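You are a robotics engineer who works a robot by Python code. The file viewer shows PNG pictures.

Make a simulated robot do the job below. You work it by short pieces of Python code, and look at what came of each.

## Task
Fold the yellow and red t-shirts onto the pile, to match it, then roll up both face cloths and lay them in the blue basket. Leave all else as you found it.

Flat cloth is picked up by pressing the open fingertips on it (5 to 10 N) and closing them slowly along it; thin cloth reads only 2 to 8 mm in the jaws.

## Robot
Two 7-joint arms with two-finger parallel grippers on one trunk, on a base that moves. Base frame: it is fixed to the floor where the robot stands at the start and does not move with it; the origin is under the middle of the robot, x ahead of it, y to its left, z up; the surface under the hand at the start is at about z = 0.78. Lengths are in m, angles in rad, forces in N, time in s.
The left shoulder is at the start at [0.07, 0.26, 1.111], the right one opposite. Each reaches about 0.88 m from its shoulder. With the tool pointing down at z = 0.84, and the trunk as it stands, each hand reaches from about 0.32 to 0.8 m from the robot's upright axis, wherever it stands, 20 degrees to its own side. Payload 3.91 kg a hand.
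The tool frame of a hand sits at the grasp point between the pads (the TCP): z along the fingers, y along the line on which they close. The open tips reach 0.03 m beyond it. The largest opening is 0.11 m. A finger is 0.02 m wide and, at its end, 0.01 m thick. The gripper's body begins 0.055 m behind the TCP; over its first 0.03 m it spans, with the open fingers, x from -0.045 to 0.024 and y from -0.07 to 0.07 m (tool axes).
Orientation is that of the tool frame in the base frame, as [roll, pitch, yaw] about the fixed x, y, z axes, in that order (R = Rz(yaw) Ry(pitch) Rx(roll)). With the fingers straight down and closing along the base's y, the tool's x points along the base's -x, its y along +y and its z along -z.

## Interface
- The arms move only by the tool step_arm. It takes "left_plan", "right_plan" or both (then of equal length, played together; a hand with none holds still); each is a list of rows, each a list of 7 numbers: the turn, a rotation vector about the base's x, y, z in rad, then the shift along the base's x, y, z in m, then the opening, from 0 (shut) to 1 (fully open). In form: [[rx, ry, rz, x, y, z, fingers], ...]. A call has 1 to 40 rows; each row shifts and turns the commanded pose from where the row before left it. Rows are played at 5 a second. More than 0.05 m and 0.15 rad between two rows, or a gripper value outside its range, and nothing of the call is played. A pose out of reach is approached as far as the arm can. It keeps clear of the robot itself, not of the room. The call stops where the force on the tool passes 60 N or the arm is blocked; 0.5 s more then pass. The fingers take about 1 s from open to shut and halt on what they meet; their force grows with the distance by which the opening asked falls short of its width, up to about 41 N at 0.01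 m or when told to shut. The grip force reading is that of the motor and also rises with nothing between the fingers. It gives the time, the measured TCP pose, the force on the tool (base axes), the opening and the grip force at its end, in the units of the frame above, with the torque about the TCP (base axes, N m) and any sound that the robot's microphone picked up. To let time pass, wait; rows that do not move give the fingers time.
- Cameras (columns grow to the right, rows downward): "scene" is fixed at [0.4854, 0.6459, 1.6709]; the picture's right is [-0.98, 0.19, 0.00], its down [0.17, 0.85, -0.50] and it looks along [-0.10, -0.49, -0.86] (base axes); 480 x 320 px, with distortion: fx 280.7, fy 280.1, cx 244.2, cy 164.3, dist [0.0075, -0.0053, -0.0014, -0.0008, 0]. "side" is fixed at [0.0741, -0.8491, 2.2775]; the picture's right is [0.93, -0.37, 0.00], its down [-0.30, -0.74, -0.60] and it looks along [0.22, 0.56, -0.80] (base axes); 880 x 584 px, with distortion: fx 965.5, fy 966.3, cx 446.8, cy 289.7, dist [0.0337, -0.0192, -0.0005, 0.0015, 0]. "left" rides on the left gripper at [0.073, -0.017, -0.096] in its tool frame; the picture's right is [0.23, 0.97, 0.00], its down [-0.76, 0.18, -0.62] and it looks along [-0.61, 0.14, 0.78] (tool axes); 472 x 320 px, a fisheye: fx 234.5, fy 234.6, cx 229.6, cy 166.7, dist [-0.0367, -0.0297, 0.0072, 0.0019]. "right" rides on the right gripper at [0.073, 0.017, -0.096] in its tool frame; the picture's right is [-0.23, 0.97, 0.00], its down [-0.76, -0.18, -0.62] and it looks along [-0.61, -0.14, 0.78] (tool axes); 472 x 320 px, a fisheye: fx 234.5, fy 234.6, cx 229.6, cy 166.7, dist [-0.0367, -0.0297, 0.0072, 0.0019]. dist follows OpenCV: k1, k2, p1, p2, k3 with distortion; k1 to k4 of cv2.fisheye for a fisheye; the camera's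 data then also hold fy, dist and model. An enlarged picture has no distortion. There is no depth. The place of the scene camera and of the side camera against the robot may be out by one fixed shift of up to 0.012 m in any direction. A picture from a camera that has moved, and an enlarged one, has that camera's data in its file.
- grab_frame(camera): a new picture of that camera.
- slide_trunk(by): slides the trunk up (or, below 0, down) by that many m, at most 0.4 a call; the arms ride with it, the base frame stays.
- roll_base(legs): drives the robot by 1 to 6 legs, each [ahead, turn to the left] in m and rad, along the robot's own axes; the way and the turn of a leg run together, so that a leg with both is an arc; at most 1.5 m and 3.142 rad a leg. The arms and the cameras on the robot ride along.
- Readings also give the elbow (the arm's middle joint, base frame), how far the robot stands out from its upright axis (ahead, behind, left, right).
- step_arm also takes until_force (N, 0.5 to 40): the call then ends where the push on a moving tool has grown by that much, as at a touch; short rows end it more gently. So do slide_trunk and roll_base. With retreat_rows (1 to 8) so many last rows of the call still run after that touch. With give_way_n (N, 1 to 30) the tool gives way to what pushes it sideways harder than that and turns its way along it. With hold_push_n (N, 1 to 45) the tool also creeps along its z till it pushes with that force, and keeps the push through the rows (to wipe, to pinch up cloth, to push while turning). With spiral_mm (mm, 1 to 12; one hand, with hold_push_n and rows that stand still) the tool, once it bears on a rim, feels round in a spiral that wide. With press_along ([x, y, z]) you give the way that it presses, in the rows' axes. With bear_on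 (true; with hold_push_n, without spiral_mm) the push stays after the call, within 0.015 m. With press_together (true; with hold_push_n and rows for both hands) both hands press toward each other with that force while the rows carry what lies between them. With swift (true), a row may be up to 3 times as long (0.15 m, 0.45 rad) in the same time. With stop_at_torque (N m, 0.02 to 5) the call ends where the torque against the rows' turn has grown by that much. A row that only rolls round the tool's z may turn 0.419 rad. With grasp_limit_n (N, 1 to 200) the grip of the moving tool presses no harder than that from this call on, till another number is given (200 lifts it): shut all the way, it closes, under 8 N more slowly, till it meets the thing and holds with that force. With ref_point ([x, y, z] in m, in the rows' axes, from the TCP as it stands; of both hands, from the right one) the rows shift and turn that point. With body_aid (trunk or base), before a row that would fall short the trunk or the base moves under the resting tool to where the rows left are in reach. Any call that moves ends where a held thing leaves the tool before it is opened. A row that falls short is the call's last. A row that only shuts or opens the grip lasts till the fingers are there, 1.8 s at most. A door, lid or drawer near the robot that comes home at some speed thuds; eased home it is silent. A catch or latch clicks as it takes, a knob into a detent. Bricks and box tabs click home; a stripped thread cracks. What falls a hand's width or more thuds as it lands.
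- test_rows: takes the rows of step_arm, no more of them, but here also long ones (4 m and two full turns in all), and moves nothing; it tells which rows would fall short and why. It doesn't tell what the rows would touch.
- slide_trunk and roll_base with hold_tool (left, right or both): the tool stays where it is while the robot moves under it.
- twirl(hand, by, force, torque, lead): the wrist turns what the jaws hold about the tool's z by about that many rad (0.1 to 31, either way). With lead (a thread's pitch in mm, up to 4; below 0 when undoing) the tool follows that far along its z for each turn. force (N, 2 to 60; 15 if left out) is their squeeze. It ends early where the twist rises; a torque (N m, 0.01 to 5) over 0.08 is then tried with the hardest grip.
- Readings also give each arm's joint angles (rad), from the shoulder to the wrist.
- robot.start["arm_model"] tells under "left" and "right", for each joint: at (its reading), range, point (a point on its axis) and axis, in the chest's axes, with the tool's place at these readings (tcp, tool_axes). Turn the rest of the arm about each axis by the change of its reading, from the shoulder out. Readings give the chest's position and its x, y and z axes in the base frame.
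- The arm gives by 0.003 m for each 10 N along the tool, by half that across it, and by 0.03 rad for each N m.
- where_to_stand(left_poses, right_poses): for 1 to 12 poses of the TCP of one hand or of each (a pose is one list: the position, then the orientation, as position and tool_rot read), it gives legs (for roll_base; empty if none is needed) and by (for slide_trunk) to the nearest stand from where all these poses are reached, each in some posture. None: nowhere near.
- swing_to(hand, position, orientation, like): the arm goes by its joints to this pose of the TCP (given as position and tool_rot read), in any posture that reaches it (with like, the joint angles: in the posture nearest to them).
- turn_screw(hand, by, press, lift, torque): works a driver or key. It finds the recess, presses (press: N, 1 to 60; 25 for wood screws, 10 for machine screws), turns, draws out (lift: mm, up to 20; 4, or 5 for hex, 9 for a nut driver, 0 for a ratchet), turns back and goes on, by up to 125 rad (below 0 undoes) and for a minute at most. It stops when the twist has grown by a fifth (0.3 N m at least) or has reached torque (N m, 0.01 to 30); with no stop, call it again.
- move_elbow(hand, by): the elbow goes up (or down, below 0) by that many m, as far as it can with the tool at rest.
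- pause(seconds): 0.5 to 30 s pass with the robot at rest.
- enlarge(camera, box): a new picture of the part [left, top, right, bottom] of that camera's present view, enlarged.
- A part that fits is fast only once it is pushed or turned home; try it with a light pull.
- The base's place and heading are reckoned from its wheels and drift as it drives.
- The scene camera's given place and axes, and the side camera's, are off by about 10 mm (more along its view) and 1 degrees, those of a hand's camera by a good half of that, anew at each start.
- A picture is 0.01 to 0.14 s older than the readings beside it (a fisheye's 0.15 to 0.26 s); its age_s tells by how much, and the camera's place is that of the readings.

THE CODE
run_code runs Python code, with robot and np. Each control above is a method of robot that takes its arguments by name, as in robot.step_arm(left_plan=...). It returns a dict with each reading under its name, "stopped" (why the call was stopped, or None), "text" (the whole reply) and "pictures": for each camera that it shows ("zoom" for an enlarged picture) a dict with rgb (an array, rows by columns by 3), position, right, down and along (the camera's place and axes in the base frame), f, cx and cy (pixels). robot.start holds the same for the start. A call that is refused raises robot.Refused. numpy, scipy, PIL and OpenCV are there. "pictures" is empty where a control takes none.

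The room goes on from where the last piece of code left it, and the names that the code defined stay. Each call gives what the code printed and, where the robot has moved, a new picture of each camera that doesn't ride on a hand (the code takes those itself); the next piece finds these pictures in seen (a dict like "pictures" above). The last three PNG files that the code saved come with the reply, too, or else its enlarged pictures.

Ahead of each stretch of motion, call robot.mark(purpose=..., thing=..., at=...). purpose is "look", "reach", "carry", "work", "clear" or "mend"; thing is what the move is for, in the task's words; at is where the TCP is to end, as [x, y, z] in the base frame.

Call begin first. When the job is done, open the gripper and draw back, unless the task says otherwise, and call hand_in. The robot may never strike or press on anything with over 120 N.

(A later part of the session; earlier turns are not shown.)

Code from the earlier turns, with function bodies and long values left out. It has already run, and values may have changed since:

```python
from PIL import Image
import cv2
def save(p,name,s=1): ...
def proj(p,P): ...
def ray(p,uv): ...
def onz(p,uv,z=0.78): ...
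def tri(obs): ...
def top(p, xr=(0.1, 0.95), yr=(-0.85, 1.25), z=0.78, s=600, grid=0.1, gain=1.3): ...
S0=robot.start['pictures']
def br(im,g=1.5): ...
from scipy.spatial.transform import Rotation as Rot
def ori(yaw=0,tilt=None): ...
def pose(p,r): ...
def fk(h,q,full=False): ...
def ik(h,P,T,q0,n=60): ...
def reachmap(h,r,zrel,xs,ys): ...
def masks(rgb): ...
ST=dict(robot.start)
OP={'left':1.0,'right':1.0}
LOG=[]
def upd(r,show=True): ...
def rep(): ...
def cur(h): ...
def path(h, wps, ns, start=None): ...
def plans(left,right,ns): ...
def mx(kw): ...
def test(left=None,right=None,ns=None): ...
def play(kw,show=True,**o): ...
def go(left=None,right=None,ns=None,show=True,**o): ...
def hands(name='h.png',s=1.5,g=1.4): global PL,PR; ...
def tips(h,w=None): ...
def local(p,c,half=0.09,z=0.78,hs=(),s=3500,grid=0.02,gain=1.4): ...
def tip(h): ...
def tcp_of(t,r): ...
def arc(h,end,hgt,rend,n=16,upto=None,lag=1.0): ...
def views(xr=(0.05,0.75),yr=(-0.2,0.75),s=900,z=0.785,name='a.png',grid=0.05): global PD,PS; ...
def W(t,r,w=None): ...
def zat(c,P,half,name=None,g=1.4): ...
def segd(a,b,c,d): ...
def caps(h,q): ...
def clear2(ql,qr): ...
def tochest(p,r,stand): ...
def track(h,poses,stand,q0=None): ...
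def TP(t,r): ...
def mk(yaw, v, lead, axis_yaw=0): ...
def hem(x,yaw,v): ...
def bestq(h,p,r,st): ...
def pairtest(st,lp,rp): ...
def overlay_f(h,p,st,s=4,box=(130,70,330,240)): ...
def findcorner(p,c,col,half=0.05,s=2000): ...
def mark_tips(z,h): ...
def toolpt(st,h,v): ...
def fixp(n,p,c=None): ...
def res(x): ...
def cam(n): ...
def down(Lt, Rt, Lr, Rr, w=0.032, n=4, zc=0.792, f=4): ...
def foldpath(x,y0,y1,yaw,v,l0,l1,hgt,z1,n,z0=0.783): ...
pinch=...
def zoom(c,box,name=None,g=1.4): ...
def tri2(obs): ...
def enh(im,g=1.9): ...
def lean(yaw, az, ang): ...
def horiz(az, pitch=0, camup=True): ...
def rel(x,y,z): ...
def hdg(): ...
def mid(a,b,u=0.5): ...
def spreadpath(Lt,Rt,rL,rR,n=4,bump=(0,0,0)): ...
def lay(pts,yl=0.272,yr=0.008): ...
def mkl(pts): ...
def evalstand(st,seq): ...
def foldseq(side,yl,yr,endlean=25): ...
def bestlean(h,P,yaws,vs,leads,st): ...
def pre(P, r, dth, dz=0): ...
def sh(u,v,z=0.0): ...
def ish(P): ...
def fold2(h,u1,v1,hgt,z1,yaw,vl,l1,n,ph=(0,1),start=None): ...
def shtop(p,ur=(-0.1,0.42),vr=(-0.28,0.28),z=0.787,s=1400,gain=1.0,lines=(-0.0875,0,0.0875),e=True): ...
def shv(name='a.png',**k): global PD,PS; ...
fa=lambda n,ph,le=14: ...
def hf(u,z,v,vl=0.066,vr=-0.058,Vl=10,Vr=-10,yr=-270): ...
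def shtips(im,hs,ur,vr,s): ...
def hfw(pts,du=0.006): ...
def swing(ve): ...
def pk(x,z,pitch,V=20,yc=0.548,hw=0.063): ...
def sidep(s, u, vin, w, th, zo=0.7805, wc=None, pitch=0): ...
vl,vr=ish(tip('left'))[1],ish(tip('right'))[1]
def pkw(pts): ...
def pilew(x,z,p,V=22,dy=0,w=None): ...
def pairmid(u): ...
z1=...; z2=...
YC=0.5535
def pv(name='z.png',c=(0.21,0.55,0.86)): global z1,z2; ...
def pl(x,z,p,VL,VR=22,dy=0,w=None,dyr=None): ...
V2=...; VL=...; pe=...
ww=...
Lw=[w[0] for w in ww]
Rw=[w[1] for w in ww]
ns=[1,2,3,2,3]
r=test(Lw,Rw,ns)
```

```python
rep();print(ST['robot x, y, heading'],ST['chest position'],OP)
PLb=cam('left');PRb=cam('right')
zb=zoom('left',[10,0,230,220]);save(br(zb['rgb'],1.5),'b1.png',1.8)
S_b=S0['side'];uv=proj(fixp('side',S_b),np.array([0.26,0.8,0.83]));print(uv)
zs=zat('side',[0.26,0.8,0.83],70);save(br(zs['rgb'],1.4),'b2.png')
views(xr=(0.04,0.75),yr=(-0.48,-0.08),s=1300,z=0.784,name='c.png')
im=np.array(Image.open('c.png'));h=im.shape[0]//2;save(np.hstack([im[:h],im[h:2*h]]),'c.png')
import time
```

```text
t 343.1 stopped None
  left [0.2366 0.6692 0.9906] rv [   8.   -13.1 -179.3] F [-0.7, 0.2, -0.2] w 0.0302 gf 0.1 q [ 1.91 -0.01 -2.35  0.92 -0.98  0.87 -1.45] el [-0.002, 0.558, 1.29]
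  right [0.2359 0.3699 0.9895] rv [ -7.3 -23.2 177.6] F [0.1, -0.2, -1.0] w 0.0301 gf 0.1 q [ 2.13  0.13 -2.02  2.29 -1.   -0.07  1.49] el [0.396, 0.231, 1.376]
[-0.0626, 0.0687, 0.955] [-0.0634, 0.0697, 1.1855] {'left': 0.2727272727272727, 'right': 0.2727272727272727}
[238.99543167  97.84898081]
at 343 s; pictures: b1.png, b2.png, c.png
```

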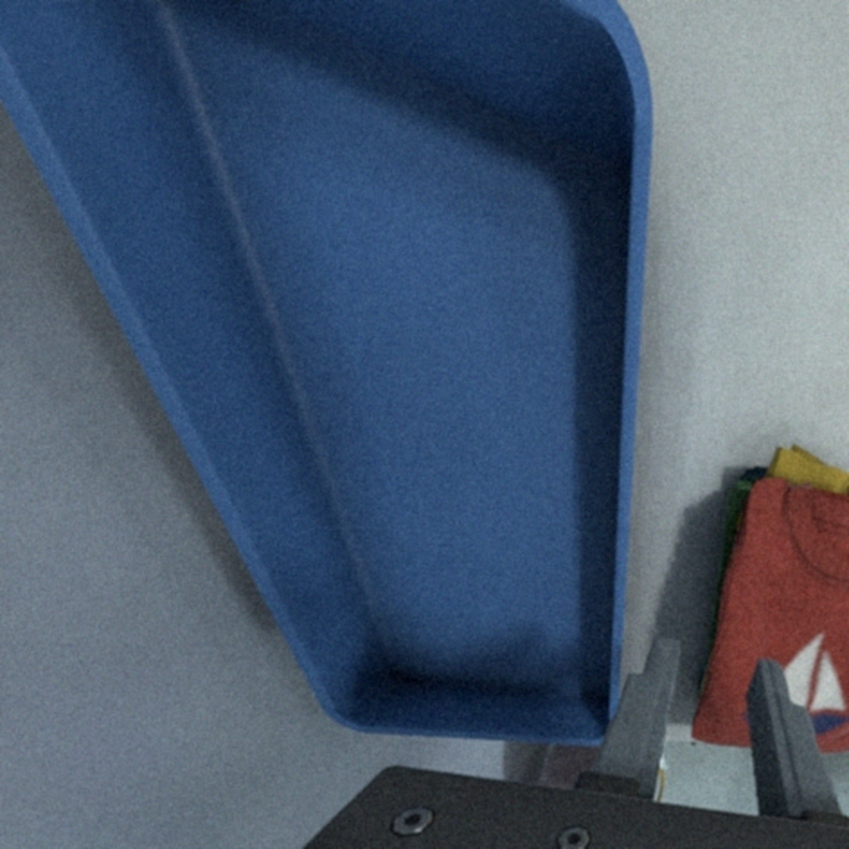

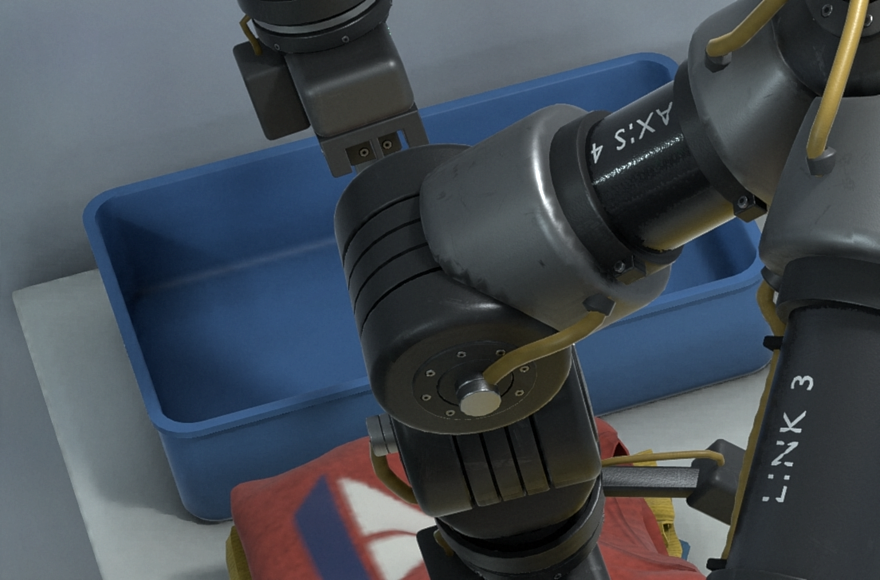

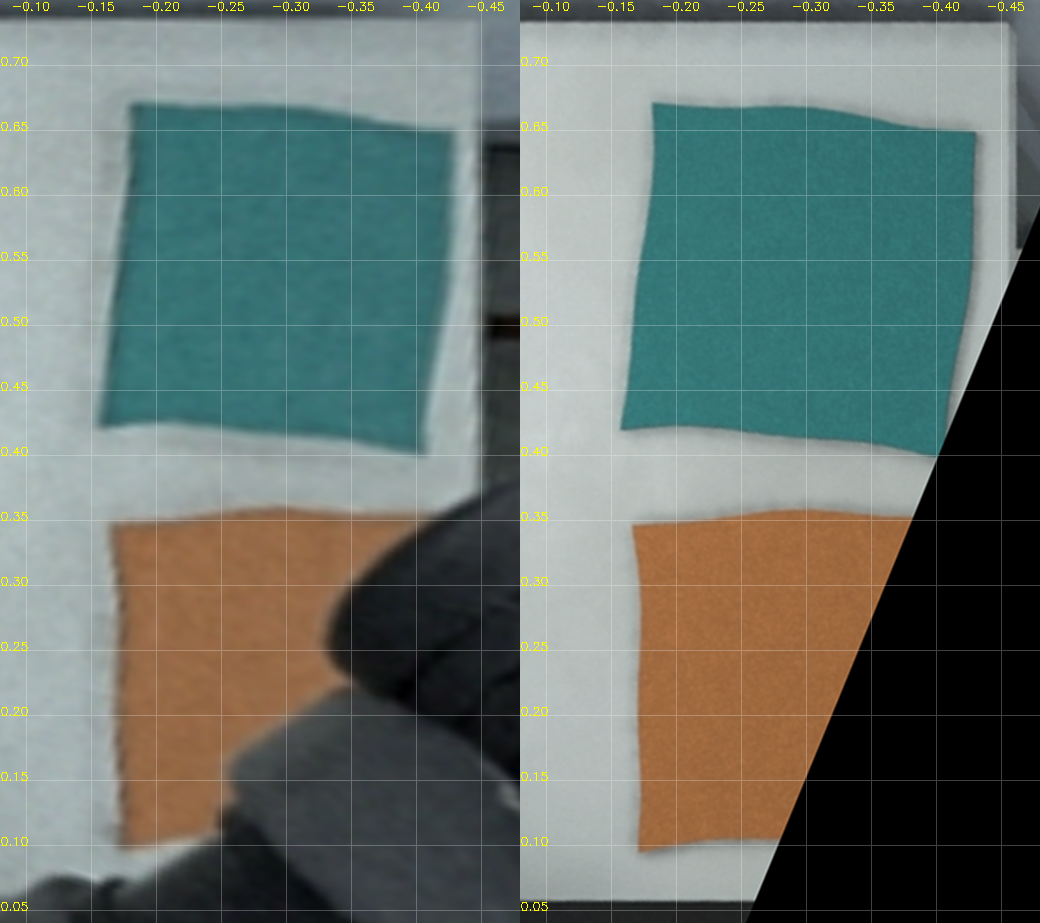

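```python
print(tri2([(zb,(333/1.8,722/1.8)),(zs,(88,205))]),tri2([(zb,(607/1.8,740/1.8)),(zs,(162,428))]))
S0f=fixp('side',S0['side'])
save(np.hstack([top(p,(0.06,0.47),(0.66,0.96),z=0.87,s=1600,grid=0.02,gain=1.5) for p in(PLb,zs,S0f)]),'b.png')
```

```text
(array([0.111 , 0.8924, 0.8505]), np.float64(0.0041)) (array([0.1095, 0.7116, 0.849 ]), np.float64(0.0018))
at 343 s; pictures: b.png
```

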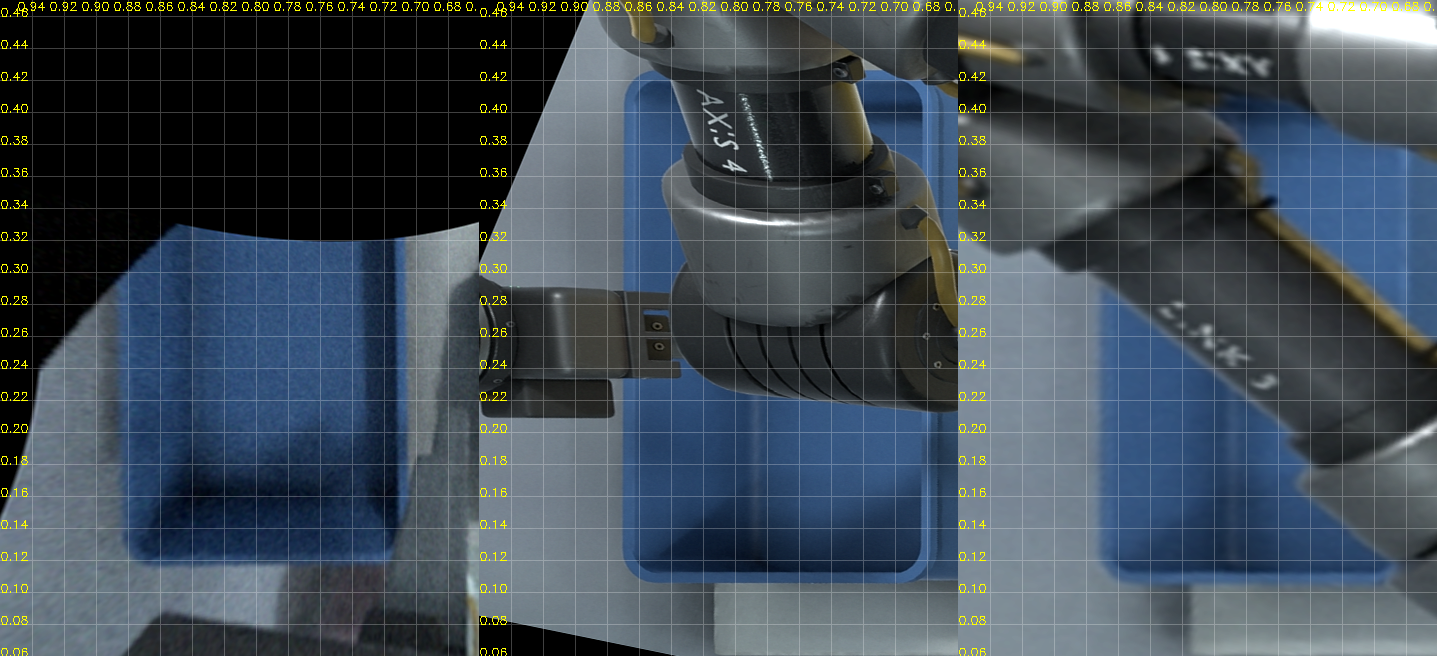

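```python
t0=time.time()
for cz in(1.05,1.12,1.19):
    for D in(0.36,0.42,0.48,0.54,0.60):
        row=[]
        for a in(-45,-30,-15,30,45,55):
            q,e=bestq('left',*TP([D,0.075,0.795],mk(270,a,0,0)),(0,0,0,cz));row.append('%d:%.3f(%.1f)'%(a,e,q[3]))
        print(cz,D,' '.join(row))
print(time.time()-t0)
z=zoom('scene',[200,0,440,160]);save(br(z['rgb'],1.6),'z.png',2)
save(br(S0['scene']['rgb'],1.5),'s0.png',2)
```

```text
1.05 0.36 -45:0.064(2.5) -30:0.025(2.5) -15:0.000(2.5) 30:0.000(1.8) 45:0.000(1.6) 55:0.000(1.4)
1.05 0.42 -45:0.031(2.5) -30:0.000(2.4) -15:0.000(2.3) 30:0.000(1.6) 45:0.000(1.3) 55:0.002(1.2)
1.05 0.48 -45:0.000(2.4) -30:0.000(2.2) -15:0.000(2.1) 30:0.000(1.2) 45:0.000(0.8) 55:0.020(0.9)
1.05 0.54 -45:0.000(2.1) -30:0.000(2.0) -15:0.000(1.8) 30:0.005(0.9) 45:0.035(0.7) 55:0.033(0.6)
1.05 0.6 -45:0.000(1.9) -30:0.000(1.8) -15:0.000(1.5) 30:0.055(0.7) 45:0.082(0.6) 55:0.076(0.5)
1.12 0.36 -45:0.028(2.5) -30:0.008(2.5) -15:0.000(2.4) 30:0.000(1.8) 45:0.000(1.5) 55:0.000(1.3)
1.12 0.42 -45:0.001(2.4) -30:0.000(2.3) -15:0.000(2.2) 30:0.000(1.5) 45:0.000(1.2) 55:0.003(0.8)
1.12 0.48 -45:0.000(2.2) -30:0.000(2.2) -15:0.000(2.0) 30:0.000(1.1) 45:0.015(0.6) 55:0.028(0.7)
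1.12 0.54 -45:0.000(2.0) -30:0.000(1.9) -15:0.000(1.7) 30:0.006(0.7) 45:0.046(0.5) 55:0.073(0.6)
1.12 0.6 -45:0.000(1.8) -30:0.000(1.7) -15:0.000(1.4) 30:0.059(0.6) 45:0.091(0.4) 55:0.089(0.4)
1.19 0.36 -45:0.001(2.4) -30:0.009(2.3) -15:0.000(2.3) 30:0.000(1.6) 45:0.000(1.4) 55:0.000(1.1)
1.19 0.42 -45:0.000(2.2) -30:0.000(2.2) -15:0.000(2.1) 30:0.000(1.4) 45:0.000(0.9) 55:0.017(0.6)
1.19 0.48 -45:0.000(2.1) -30:0.000(2.0) -15:0.000(1.9) 30:0.000(1.0) 45:0.030(0.7) 55:0.046(0.5)
1.19 0.54 -45:0.000(1.9) -30:0.000(1.8) -15:0.000(1.6) 30:0.020(0.6) 45:0.066(0.4) 55:0.089(0.5)
1.19 0.6 -45:0.000(1.7) -30:0.000(1.6) -15:0.000(1.3) 30:0.067(0.5) 45:0.109(0.3) 55:0.150(0.8)
2.8544886112213135
at 343 s; pictures: z.png, s0.png
```

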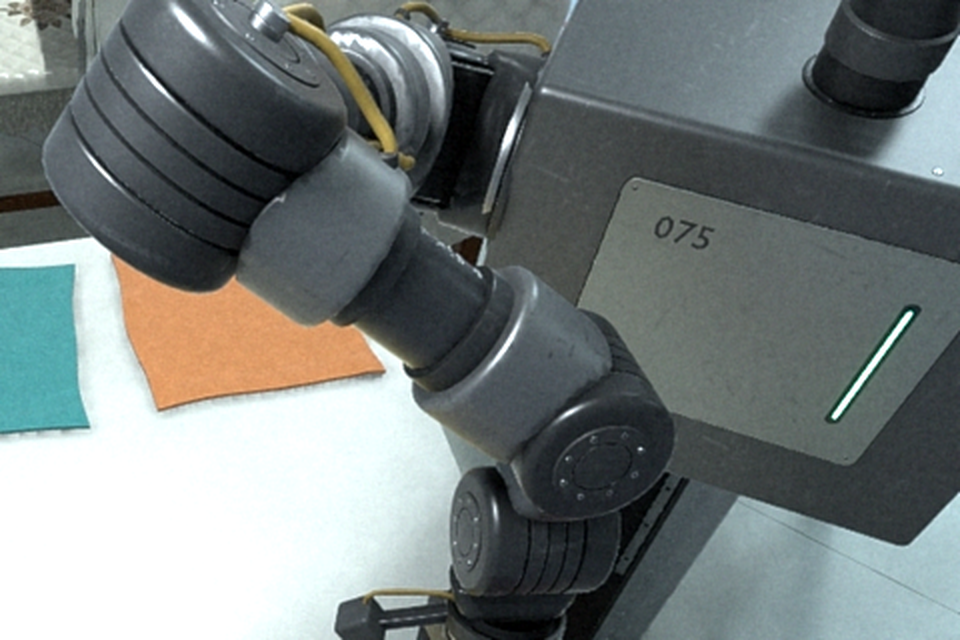

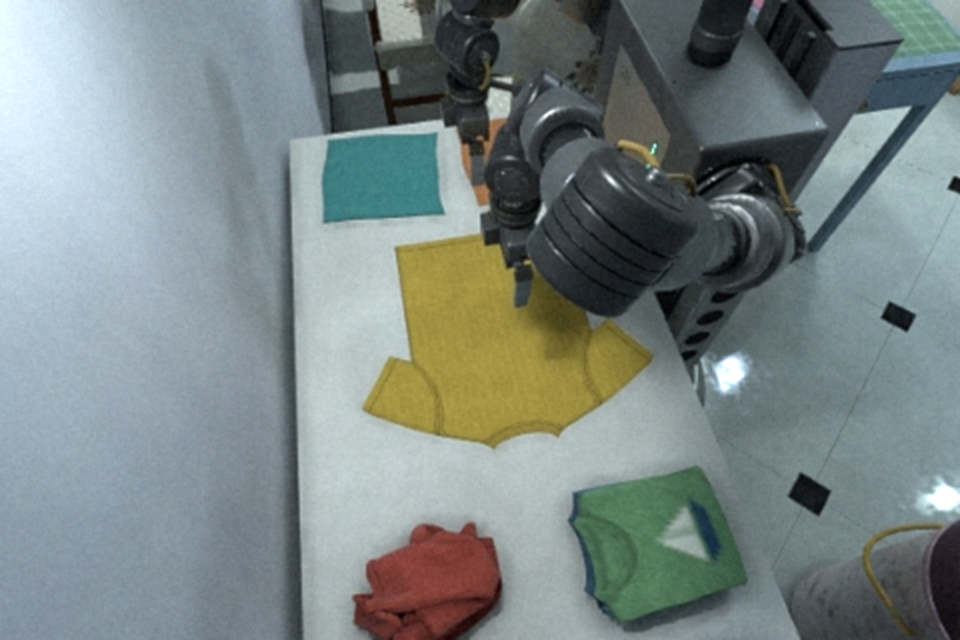

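```python
Sf=fixp('scene',S0['scene'])
print('blue leg foot',onz(Sf,(407.5,124.5),0.0),'top corner',onz(Sf,(446,29),0.74),onz(Sf,(479,24),0.74))
idx=[i for i,(n,p,s) in enumerate(LOG) if n=='scene'];print(len(idx))
ims=[]
for i in idx[::max(1,len(idx)//8)][:9]:
    ims.append(br(LOG[i][1]['rgb'][:170,200:480],1.7))
while len(ims)<9: ims.append(ims[0]*0)
save(np.vstack([np.hstack(ims[k:k+3]) for k in(0,3,6)]),'m.png',1.8)
```

```text
blue leg foot [[-0.97509101 -0.41727095  0.        ]] top corner [[-0.84221259 -0.50239841  0.74      ]] [[-1.04215061 -0.50697362  0.74      ]]
17
at 343 s; pictures: m.png
```

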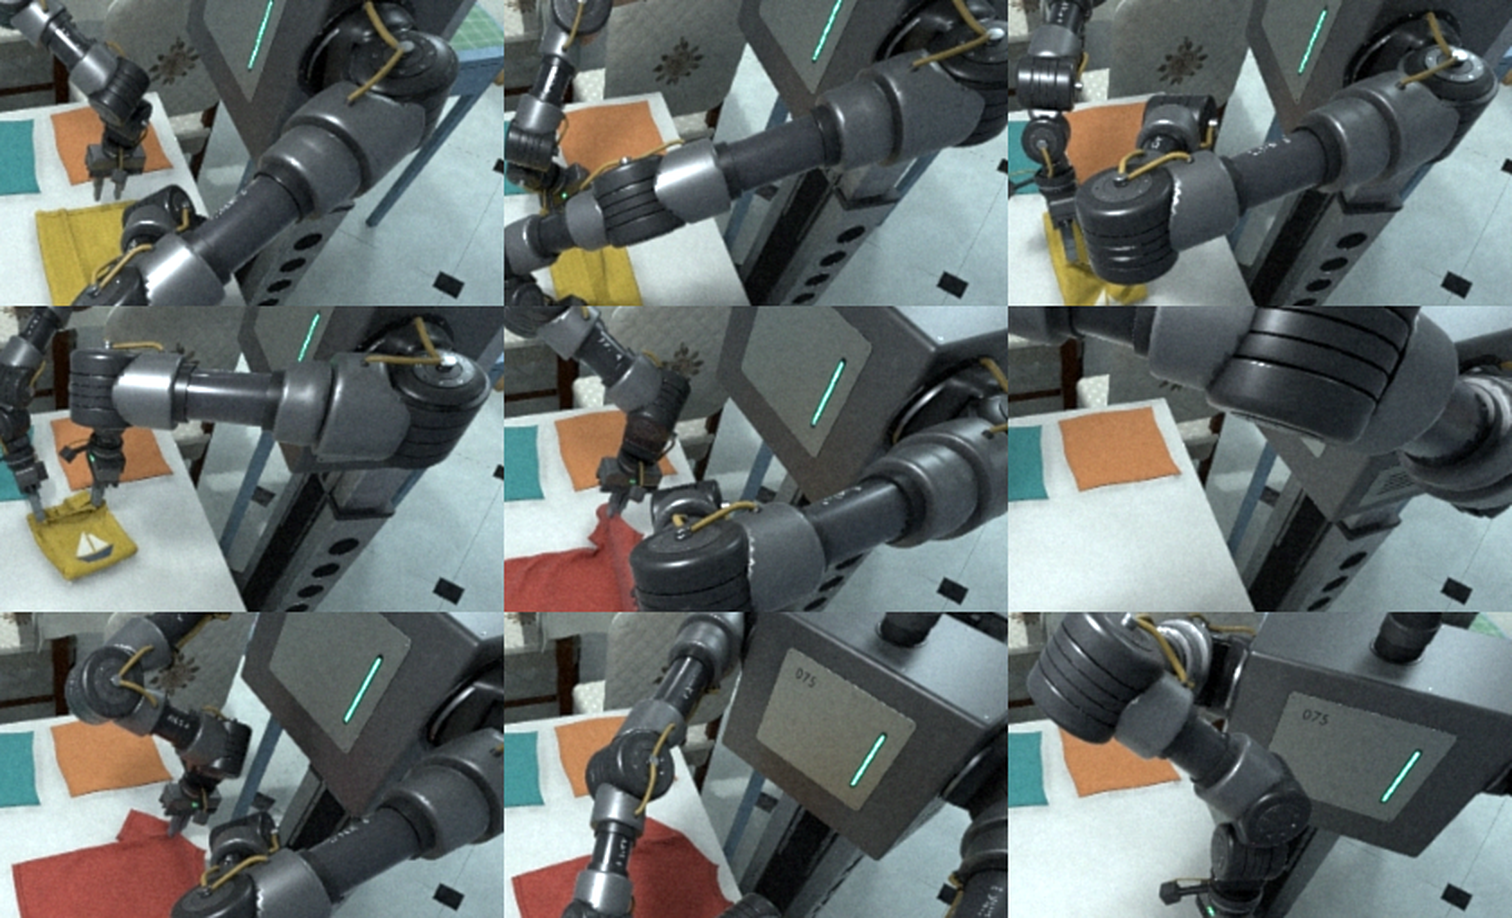

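```python
T=np.array([-0.4,-0.7,0.4]);c=[]
for i,(n,p,s) in enumerate(LOG):
    if n in('left','right'):
        d=T-p['position'];d/=np.linalg.norm(d);uv=proj(p,T)
        if d@p['along']>0.45 and 20<uv[0]<452 and 10<uv[1]<215: c.append((i,n,s['t'],np.round(uv),round(float(d@p['along']),2)))
for x in c: print(x)
sel=c[::max(1,len(c)//6)][:6]
ims=[]
for i,*_ in sel:
    im=br(LOG[i][1]['rgb'],1.6).copy();cv2.putText(im,str(i),(200,300),0,0.8,(255,255,0),2);ims.append(im)
while len(ims)<6: ims.append(ims[0]*0)
save(np.vstack([np.hstack(ims[:3]),np.hstack(ims[3:])]),'m.png',1.1)
```

```text
(21, 'right', 30.5, array([202., 174.]), 0.99)
(29, 'right', 39.3, array([432., 165.]), 0.62)
(31, 'right', 45.3, array([434., 173.]), 0.61)
(33, 'right', 46.6, array([431., 169.]), 0.62)
(49, 'right', 69.2, array([392., 204.]), 0.74)
(52, 'left', 72.0, array([252., 184.]), 0.99)
(54, 'left', 78.0, array([256., 189.]), 0.99)
(56, 'left', 87.4, array([256., 189.]), 0.99)
(58, 'left', 89.5, array([252., 185.]), 0.99)
(93, 'right', 162.2, array([ 61., 100.]), 0.7)
(95, 'right', 165.1, array([ 61., 100.]), 0.7)
(97, 'right', 178.4, array([ 61., 100.]), 0.7)
(133, 'left', 235.8, array([363., 212.]), 0.82)
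(134, 'right', 235.8, array([415., 214.]), 0.66)
(148, 'right', 257.9, array([390., 196.]), 0.75)
(150, 'right', 263.4, array([396., 213.]), 0.73)
(152, 'right', 271.1, array([394., 172.]), 0.75)
(153, 'left', 279.9, array([ 58., 184.]), 0.72)
(155, 'left', 296.0, array([ 51., 208.]), 0.69)
(157, 'left', 299.1, array([ 76., 155.]), 0.78)
(159, 'left', 308.1, array([100., 144.]), 0.84)
(169, 'left', 331.8, array([341., 206.]), 0.87)
(171, 'left', 334.7, array([366., 204.]), 0.82)
(173, 'left', 343.1, array([387., 211.]), 0.75)
(175, 'left', 343.1, array([387., 211.]), 0.75)
at 343 s; pictures: m.png
```

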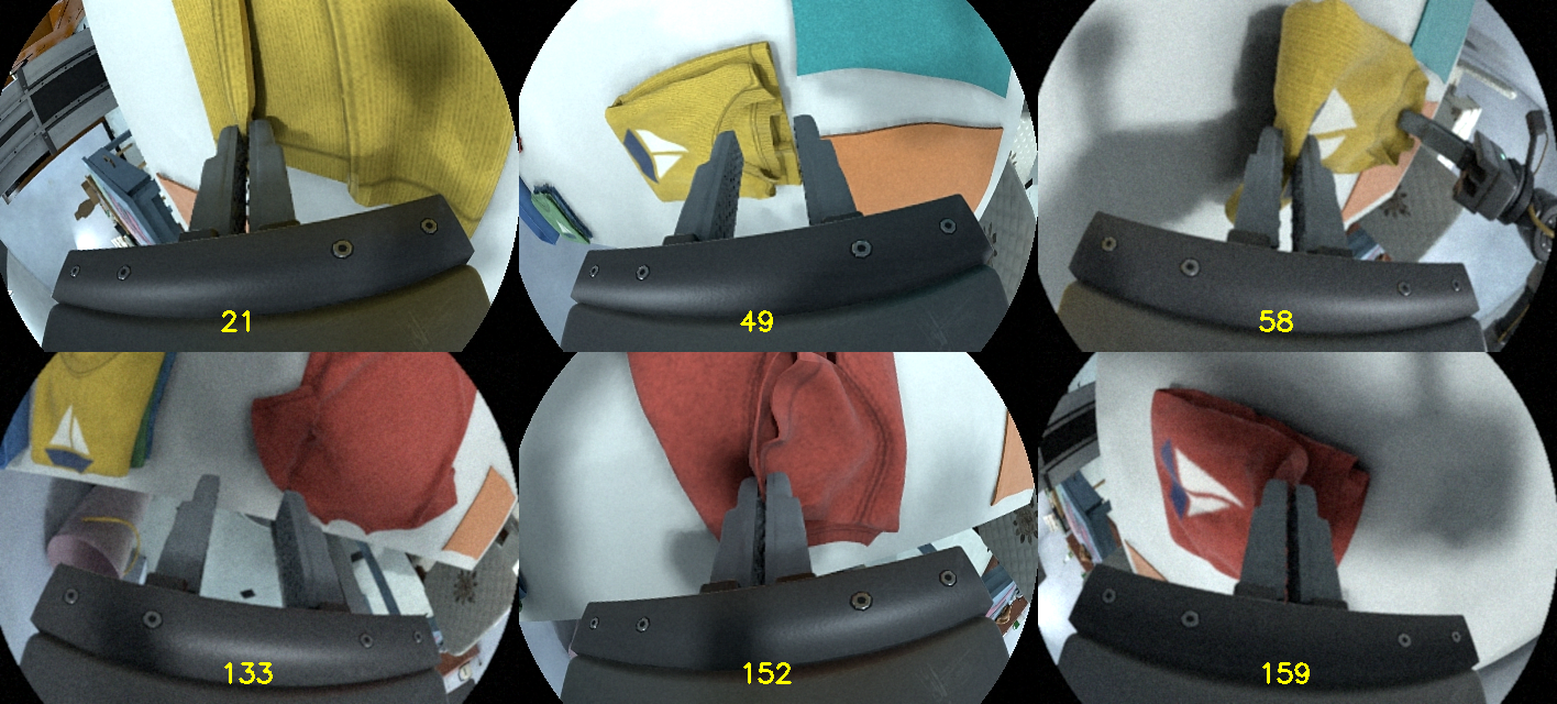

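```python
def crop(i,box,s=4,g=1.9):
    a=LOG[i][1]['rgb'][box[1]:box[3],box[0]:box[2]];im=cv2.resize(br(a,g),None,fx=s,fy=s,interpolation=cv2.INTER_CUBIC)
    for x in range((box[0]//20+1)*20,box[2],20): cv2.putText(im,str(x),((x-box[0])*s-12,12),0,0.4,(255,255,0),1);cv2.line(im,((x-box[0])*s,14),((x-box[0])*s,22),(255,255,0),1)
    for y in range((box[1]//20+1)*20,box[3],20): cv2.putText(im,str(y),(0,(y-box[1])*s+4),0,0.4,(255,255,0),1)
    return im
save(np.hstack([crop(153,(0,60,160,250)),crop(133,(290,120,472,310))]),'m.png')
j=[i for i in idx if LOG[i][2]['t']>60][0];print(j,[ (i,LOG[i][2]['t']) for i in idx])
save(np.hstack([crop(idx[2],(280,0,480,170),3),crop(idx[6],(280,0,480,170),3)]),'m2.png',1.2)
```

```text
46 [(10, 18.8), (16, 20.6), (22, 30.5), (26, 33.6), (38, 56.8), (42, 60.0), (46, 64.2), (50, 69.2), (108, 211.4), (112, 215.0), (116, 221.8), (120, 225.6), (126, 228.2), (131, 235.8), (139, 243.3), (141, 246.1), (177, 343.1)]
at 343 s; pictures: m.png, m2.png
```

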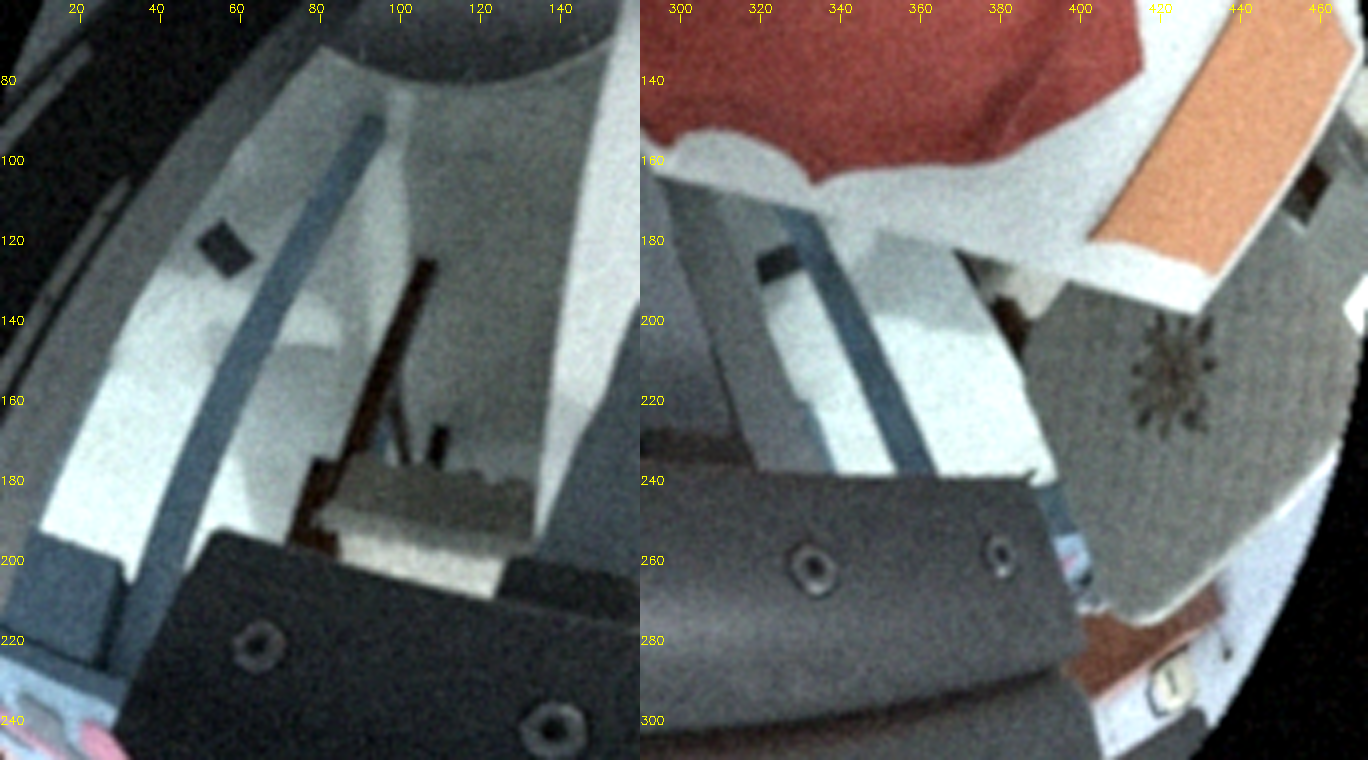

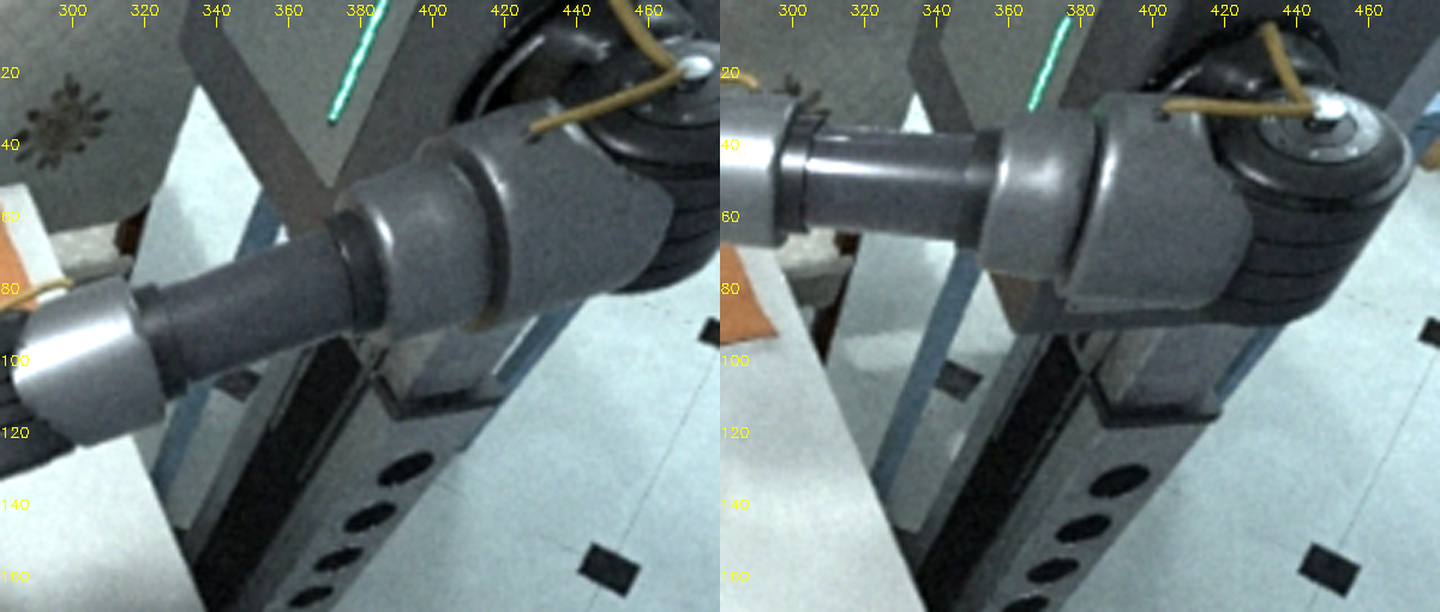

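```python
p153=LOG[153][1];p133=LOG[133][1];p46=LOG[46][1]
print('blue foot',onz(p153,(93,90),0.0),onz(p46,(322,140),0.0))
print('chair foot',onz(p153,(106,125),0.0),onz(p153,(110,167),0.0))
print('tile',onz(p153,(56,122),0.0),onz(p46,(346,106),0.0),onz(p133,(325,186),0))
print('base rim',onz(p153,(120,81),0.0),onz(p153,(120,81),0.2),onz(p153,(120,81),0.3))
for z in(0.70,0.75): print('blue top corner',z,onz(p153,(33,232),z),onz(p153,(0,225),z))
print('flower',tri2([(p133,(423,212)),(LOG[22][1],(297,35))]))
print('seat corner',tri2([(p153,(82,192)),(p46,(316,66))]))
```

```text
blue foot [[-0.32099452 -0.40337831  0.        ]] [[-2.93704392e-01 -3.98659904e-01 -2.22044605e-16]]
chair foot [[-2.33991945e-01 -6.24468946e-01  1.11022302e-16]] [[-2.07291127e-01 -9.93305115e-01  1.11022302e-16]]
tile [[-0.59541362 -0.67539221  0.        ]] [[-5.84147542e-01 -6.71995809e-01  2.22044605e-16]] [[-0.56884667 -0.67604602  0.        ]]
base rim [[-1.73408839e-01 -3.23611155e-01  1.11022302e-16]] [[-0.12302221 -0.19995571  0.2       ]] [[-0.0978289  -0.13812799  0.3       ]]
blue top corner 0.7 [[-0.42497965 -0.64088626  0.7       ]] [[-0.74399416 -0.77375129  0.7       ]]
blue top corner 0.75 [[-0.33443691 -0.47334778  0.75      ]] [[-0.59534313 -0.58201153  0.75      ]]
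flower (array([-0.0342, -0.5942,  0.7436]), np.float64(0.0031))
seat corner (array([-0.261 , -0.7237,  0.396 ]), np.float64(0.0035))
at 343 s; pictures: none, as the robot has not moved
```

```python
AZ=-4.6;dth=-36-np.degrees(ST['robot x, y, heading'][2]);dz=-0.065
Lh=pre([0.426,-0.202,0.885],mk(270,-4,0,AZ),dth,dz);Rh=pre([0.413,-0.361,0.885],mk(-270,-4,0,AZ),dth,dz)
tl=tip('left');rl=cur('left')[1]
def yawmid(r0,r1,u,sign):
    rv=(r1*r0.inv()).as_rotvec();an=np.linalg.norm(rv)
    if rv[2]*sign<0: rv=rv/an*(an-2*np.pi)
    return Rot.from_rotvec(rv*u)*r0
Lw=[W(tl+(Lh[0]-tl)*u+[0,0,0.012*np.sin(np.pi*u)],yawmid(rl,Lh[1],u,1),0.028) for u in(1/3,2/3,1)]
tr=tip('right');rr=cur('right')[1]
Rw=[W(tr+(Rh[0]-tr)*u,mid(rr,Rh[1],u),0.028) for u in(0.45,0.85,1)]
print(Lh[0],Rh[0])
r=test(Lw,Rw,[7,7,7])
if 'every row' in r['text']:
    robot.mark(purpose='reach',thing='teal face cloth',at=[0.424,-0.202,0.915])
    go(Lw,Rw,[7,7,7],show=False)
    upd(robot.roll_base(legs=[[0,np.radians(dth)]]),False)
    upd(robot.slide_trunk(by=dz))
    print(ST['robot x, y, heading'],ST['chest position']);hands()
    save(np.hstack([local(PL,(0.43,-0.215),0.08,0.785,['left'],s=3500,gain=1.4),local(PR,(0.42,-0.35),0.08,0.785,['right'],s=3500,gain=1.4)]),'l.png')
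```

```text
[0.20196059 0.56065136 0.95      ] [0.36111091 0.54964336 0.95      ]
{'left_plan': (np.float64(0.006), np.float64(0.146), 21), 'right_plan': (np.float64(0.0146), np.float64(0.014), 21)}
every row is in reach
t 354.4 stopped None
  left [ 0.4316 -0.188   0.9144] rv [  2.8  -3.3 -92.8] F [0.3, 0.6, 0.2] w 0.0274 gf 0.1 q [ 1.94  0.08 -2.    1.53 -1.22  0.32  1.99] el [0.438, 0.044, 1.245]
  right [ 0.4222 -0.3468  0.9152] rv [-3.2 -3.3 87.1] F [0.0, -0.1, -0.6] w 0.0301 gf 0.0 q [ 1.96 -0.02 -2.25  1.18 -0.99  0.56  0.71] el [0.162, -0.36, 1.243]
[-0.0666, 0.0693, -0.602] [-0.0636, 0.0697, 1.12]
at 354 s; pictures: scene, side, h.png, l.png
```

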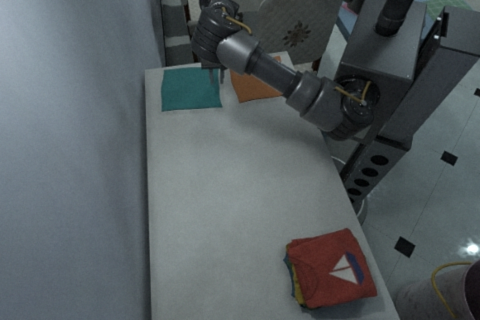

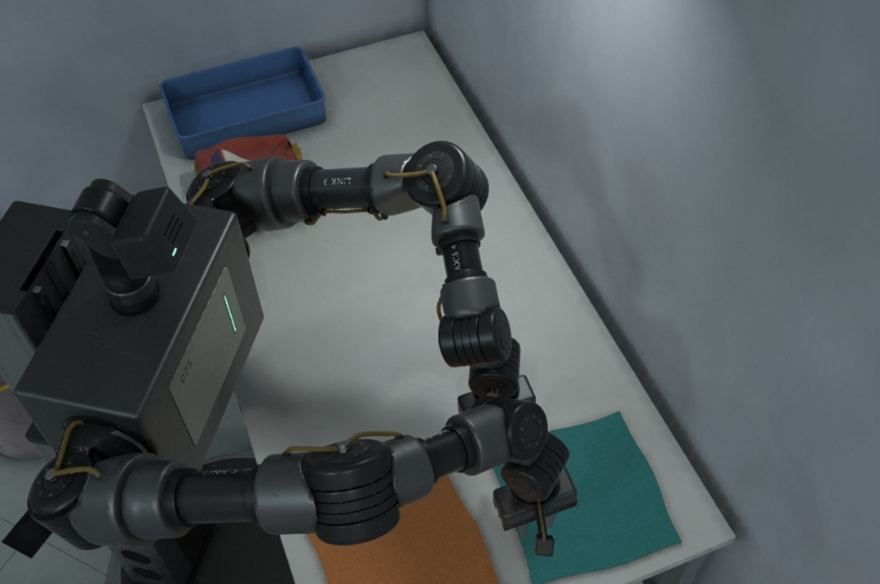

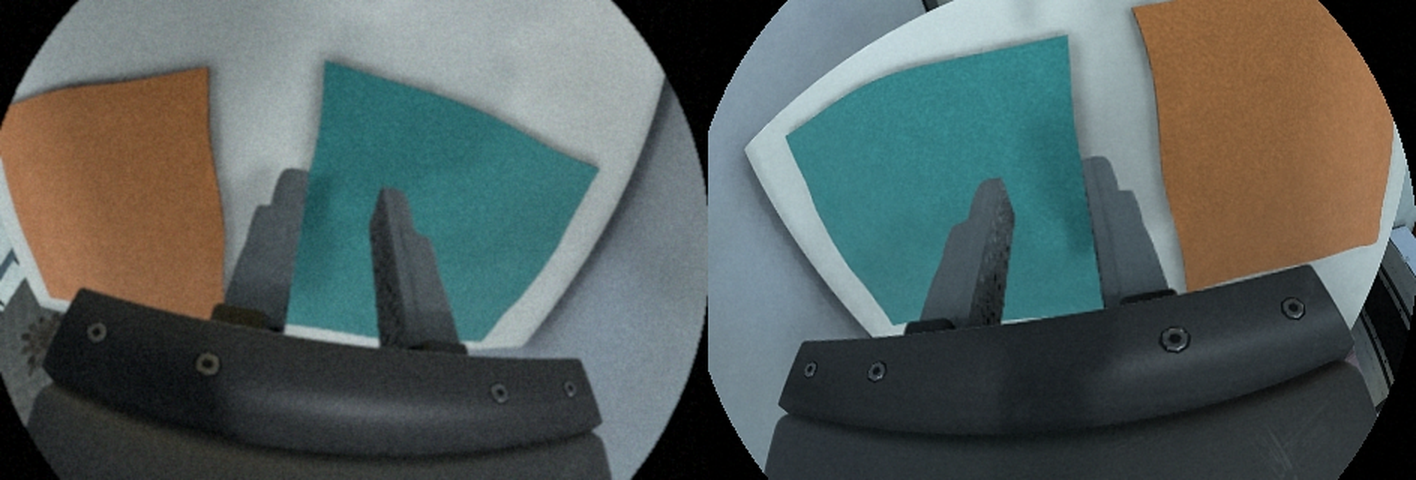

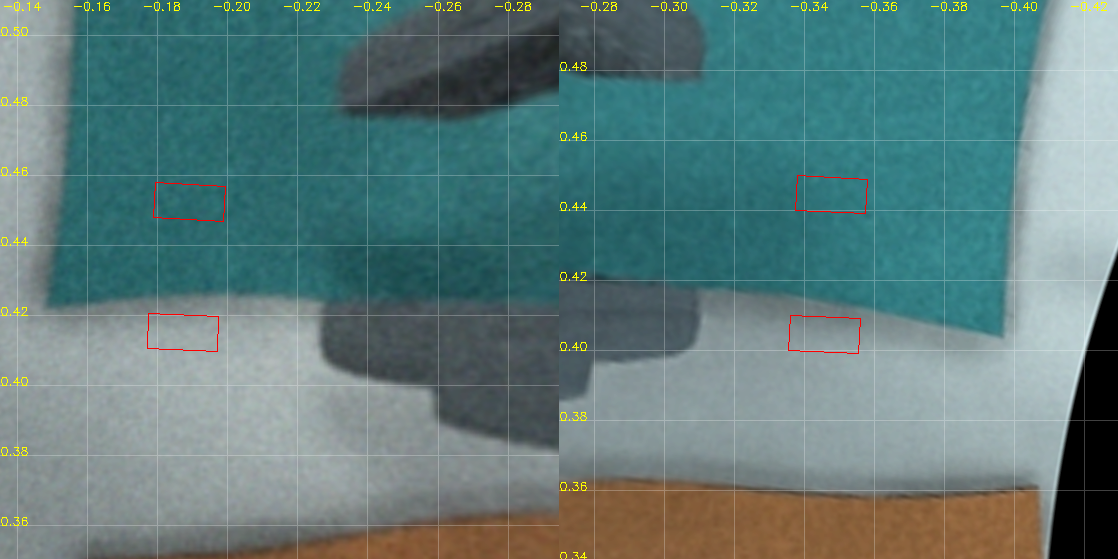

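```python
robot.mark(purpose='reach',thing='teal face cloth',at=[0.4355,-0.193,0.812])
ok=down((0.4375,-0.193),(0.4245,-0.353),mk(270,-3.5,0,-2),mk(-270,-3.5,0,-6),w=0.028,n=5,zc=0.791)
if ok:
    robot.mark(purpose='work',thing='teal face cloth',at=[0.438,-0.193,0.812])
    pinch({'left':[1,0,0],'right':[1,-0.1,0]},n=6,pre=3,post=2,keep=0.3)
    hands();print(tip('left'),tip('right'))
```

```text
{'left_plan': (np.float64(0.0187), np.float64(0.003), 5), 'right_plan': (np.float64(0.0189), np.float64(0.011), 5)}
every row is in reach
STOP: stopped in row 5 (right hand): the force on the tool changed by as much as was asked; the commanded pose now lies on the row's line, as far along as the tool got
t 361.0 stopped None
  left [ 0.4384 -0.1937  0.814 ] rv [  2.9  -3.2 -92.1] F [1.2, -1.7, 5.4] w 0.0031 gf 21.5 q [ 1.74  0.04 -2.06  1.43 -1.14  0.18  1.96] el [0.446, 0.024, 1.171]
  right [ 0.4259 -0.3526  0.814 ] rv [-2.8 -2.8 84. ] F [0.0, 3.7, 6.6] w 0.004 gf 22.4 q [ 1.72 -0.03 -2.19  1.03 -1.03  0.4   0.66] el [0.18, -0.366, 1.158]
["left joints allow a turn about the tool's z of: [5.236, -1.047]", "right joints allow a turn about the tool's z of: [2.618, -3.84]"]
[ 0.44039275 -0.19383327  0.78406655] [ 0.42777572 -0.35270585  0.78405888]
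at 361 s; pictures: scene, side, h.png
```

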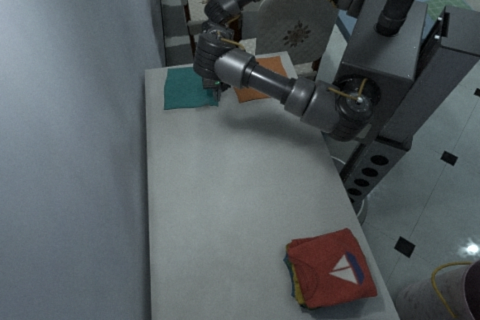

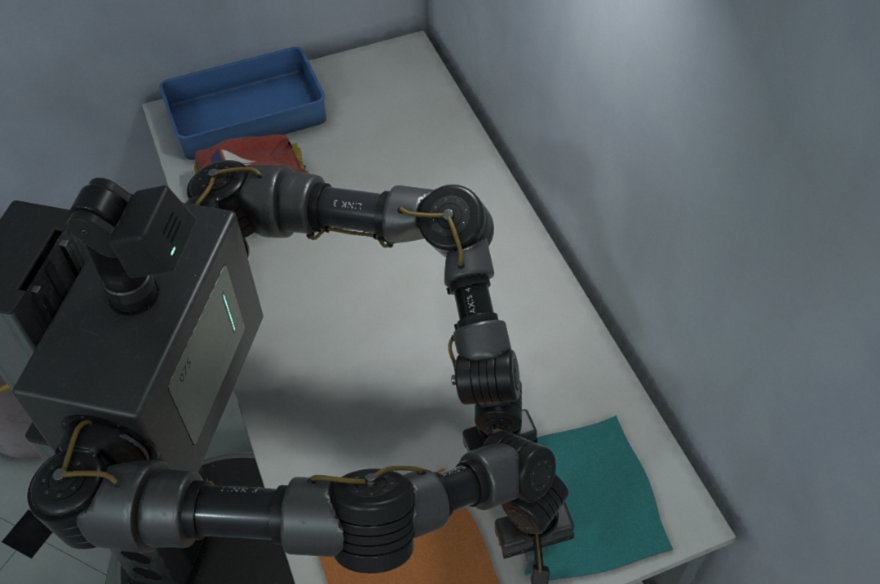

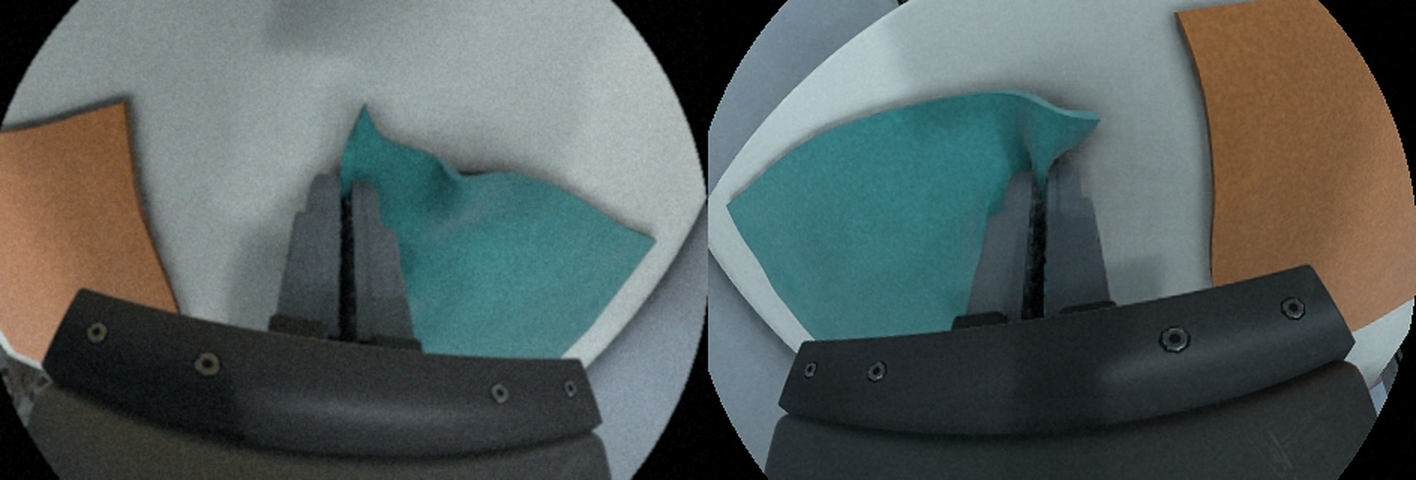

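```python
BX,BY,_=ST['robot x, y, heading'];HW=0.0797
def pr(x,z,a,w=None,hw=None,yc=None,az=0):
    hw=HW if hw is None else hw;yc=BY if yc is None else yc
    return W([x,yc+hw,z],mk(270,a,0,az),w),W([x,yc-hw,z],mk(-270,a,0,az),w)
def LR(ws): return [w[0] for w in ws],[w[1] for w in ws]
dth=-np.degrees(ST['robot x, y, heading'][2])
a,b=pr(0.535,1.035,-12);pa=pre(a[0],a[1],dth);pb=pre(b[0],b[1],dth)
tl,tr=tip('left'),tip('right');rl,rr=cur('left')[1],cur('right')[1]
def pairw(c,az,a):
    v=np.array([-np.sin(np.radians(az)),np.cos(np.radians(az)),0])*HW;c=np.array(c,float)
    return W(c+v,mk(270,a,0,az)),W(c-v,mk(-270,a,0,az))
c0=(tl+tr)/2
ws=[pairw(c0+[0.002,0,0.02],-4.5,-4),pairw(c0+[0.025,0.002,0.12],-4.5,-7),pairw(c0+[0.022,0.002,0.21],-12,-10),pairw(c0+[0.008,0.001,0.245],-24,-11),(pa,pb)]
ns=[2,3,3,2,2];r=test(*LR(ws),ns)
if 'every row' in r['text']:
    robot.mark(purpose='carry',thing='teal face cloth',at=[0.30,0.149,0.83])
    go(*LR(ws),ns,show=False)
    upd(robot.roll_base(legs=[[0,np.radians(dth)]]))
    print(ST['robot x, y, heading'],tip('left'),tip('right'));hands()
    z1=zat('scene',[0.53,0.07,0.9],50);z2=zat('side',[0.53,0.07,0.9],110)
    save(br(np.hstack([cv2.resize(z1['rgb'],(870,580)),z2['rgb']]),1.4),'z.png',0.85)
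```

```text
{'left_plan': (np.float64(0.0389), np.float64(0.105), 12), 'right_plan': (np.float64(0.0391), np.float64(0.105), 12)}
every row is in reach
t 366.4 stopped None
  left [0.5288 0.157  1.0612] rv [  9.2  -9.  -88.7] F [-0.2, -1.7, -0.2] w 0.0031 gf 20.9 q [ 2.25  0.07 -2.09  1.44 -1.16  0.53  1.35] el [0.308, 0.335, 1.346]
  right [ 0.5319 -0.0033  1.0609] rv [-9.2 -9.3 90.3] F [-0.4, 2.1, -0.4] w 0.0038 gf 21.7 q [ 2.2   0.1  -2.01  1.43 -1.25  0.48  1.32] el [0.325, -0.195, 1.335]
[-0.0636, 0.0699, 0.019] [0.5348354  0.15710384 1.03181355] [ 0.53799469 -0.0032342   1.03152569]
at 368 s; pictures: scene, side, h.png, z.png
```

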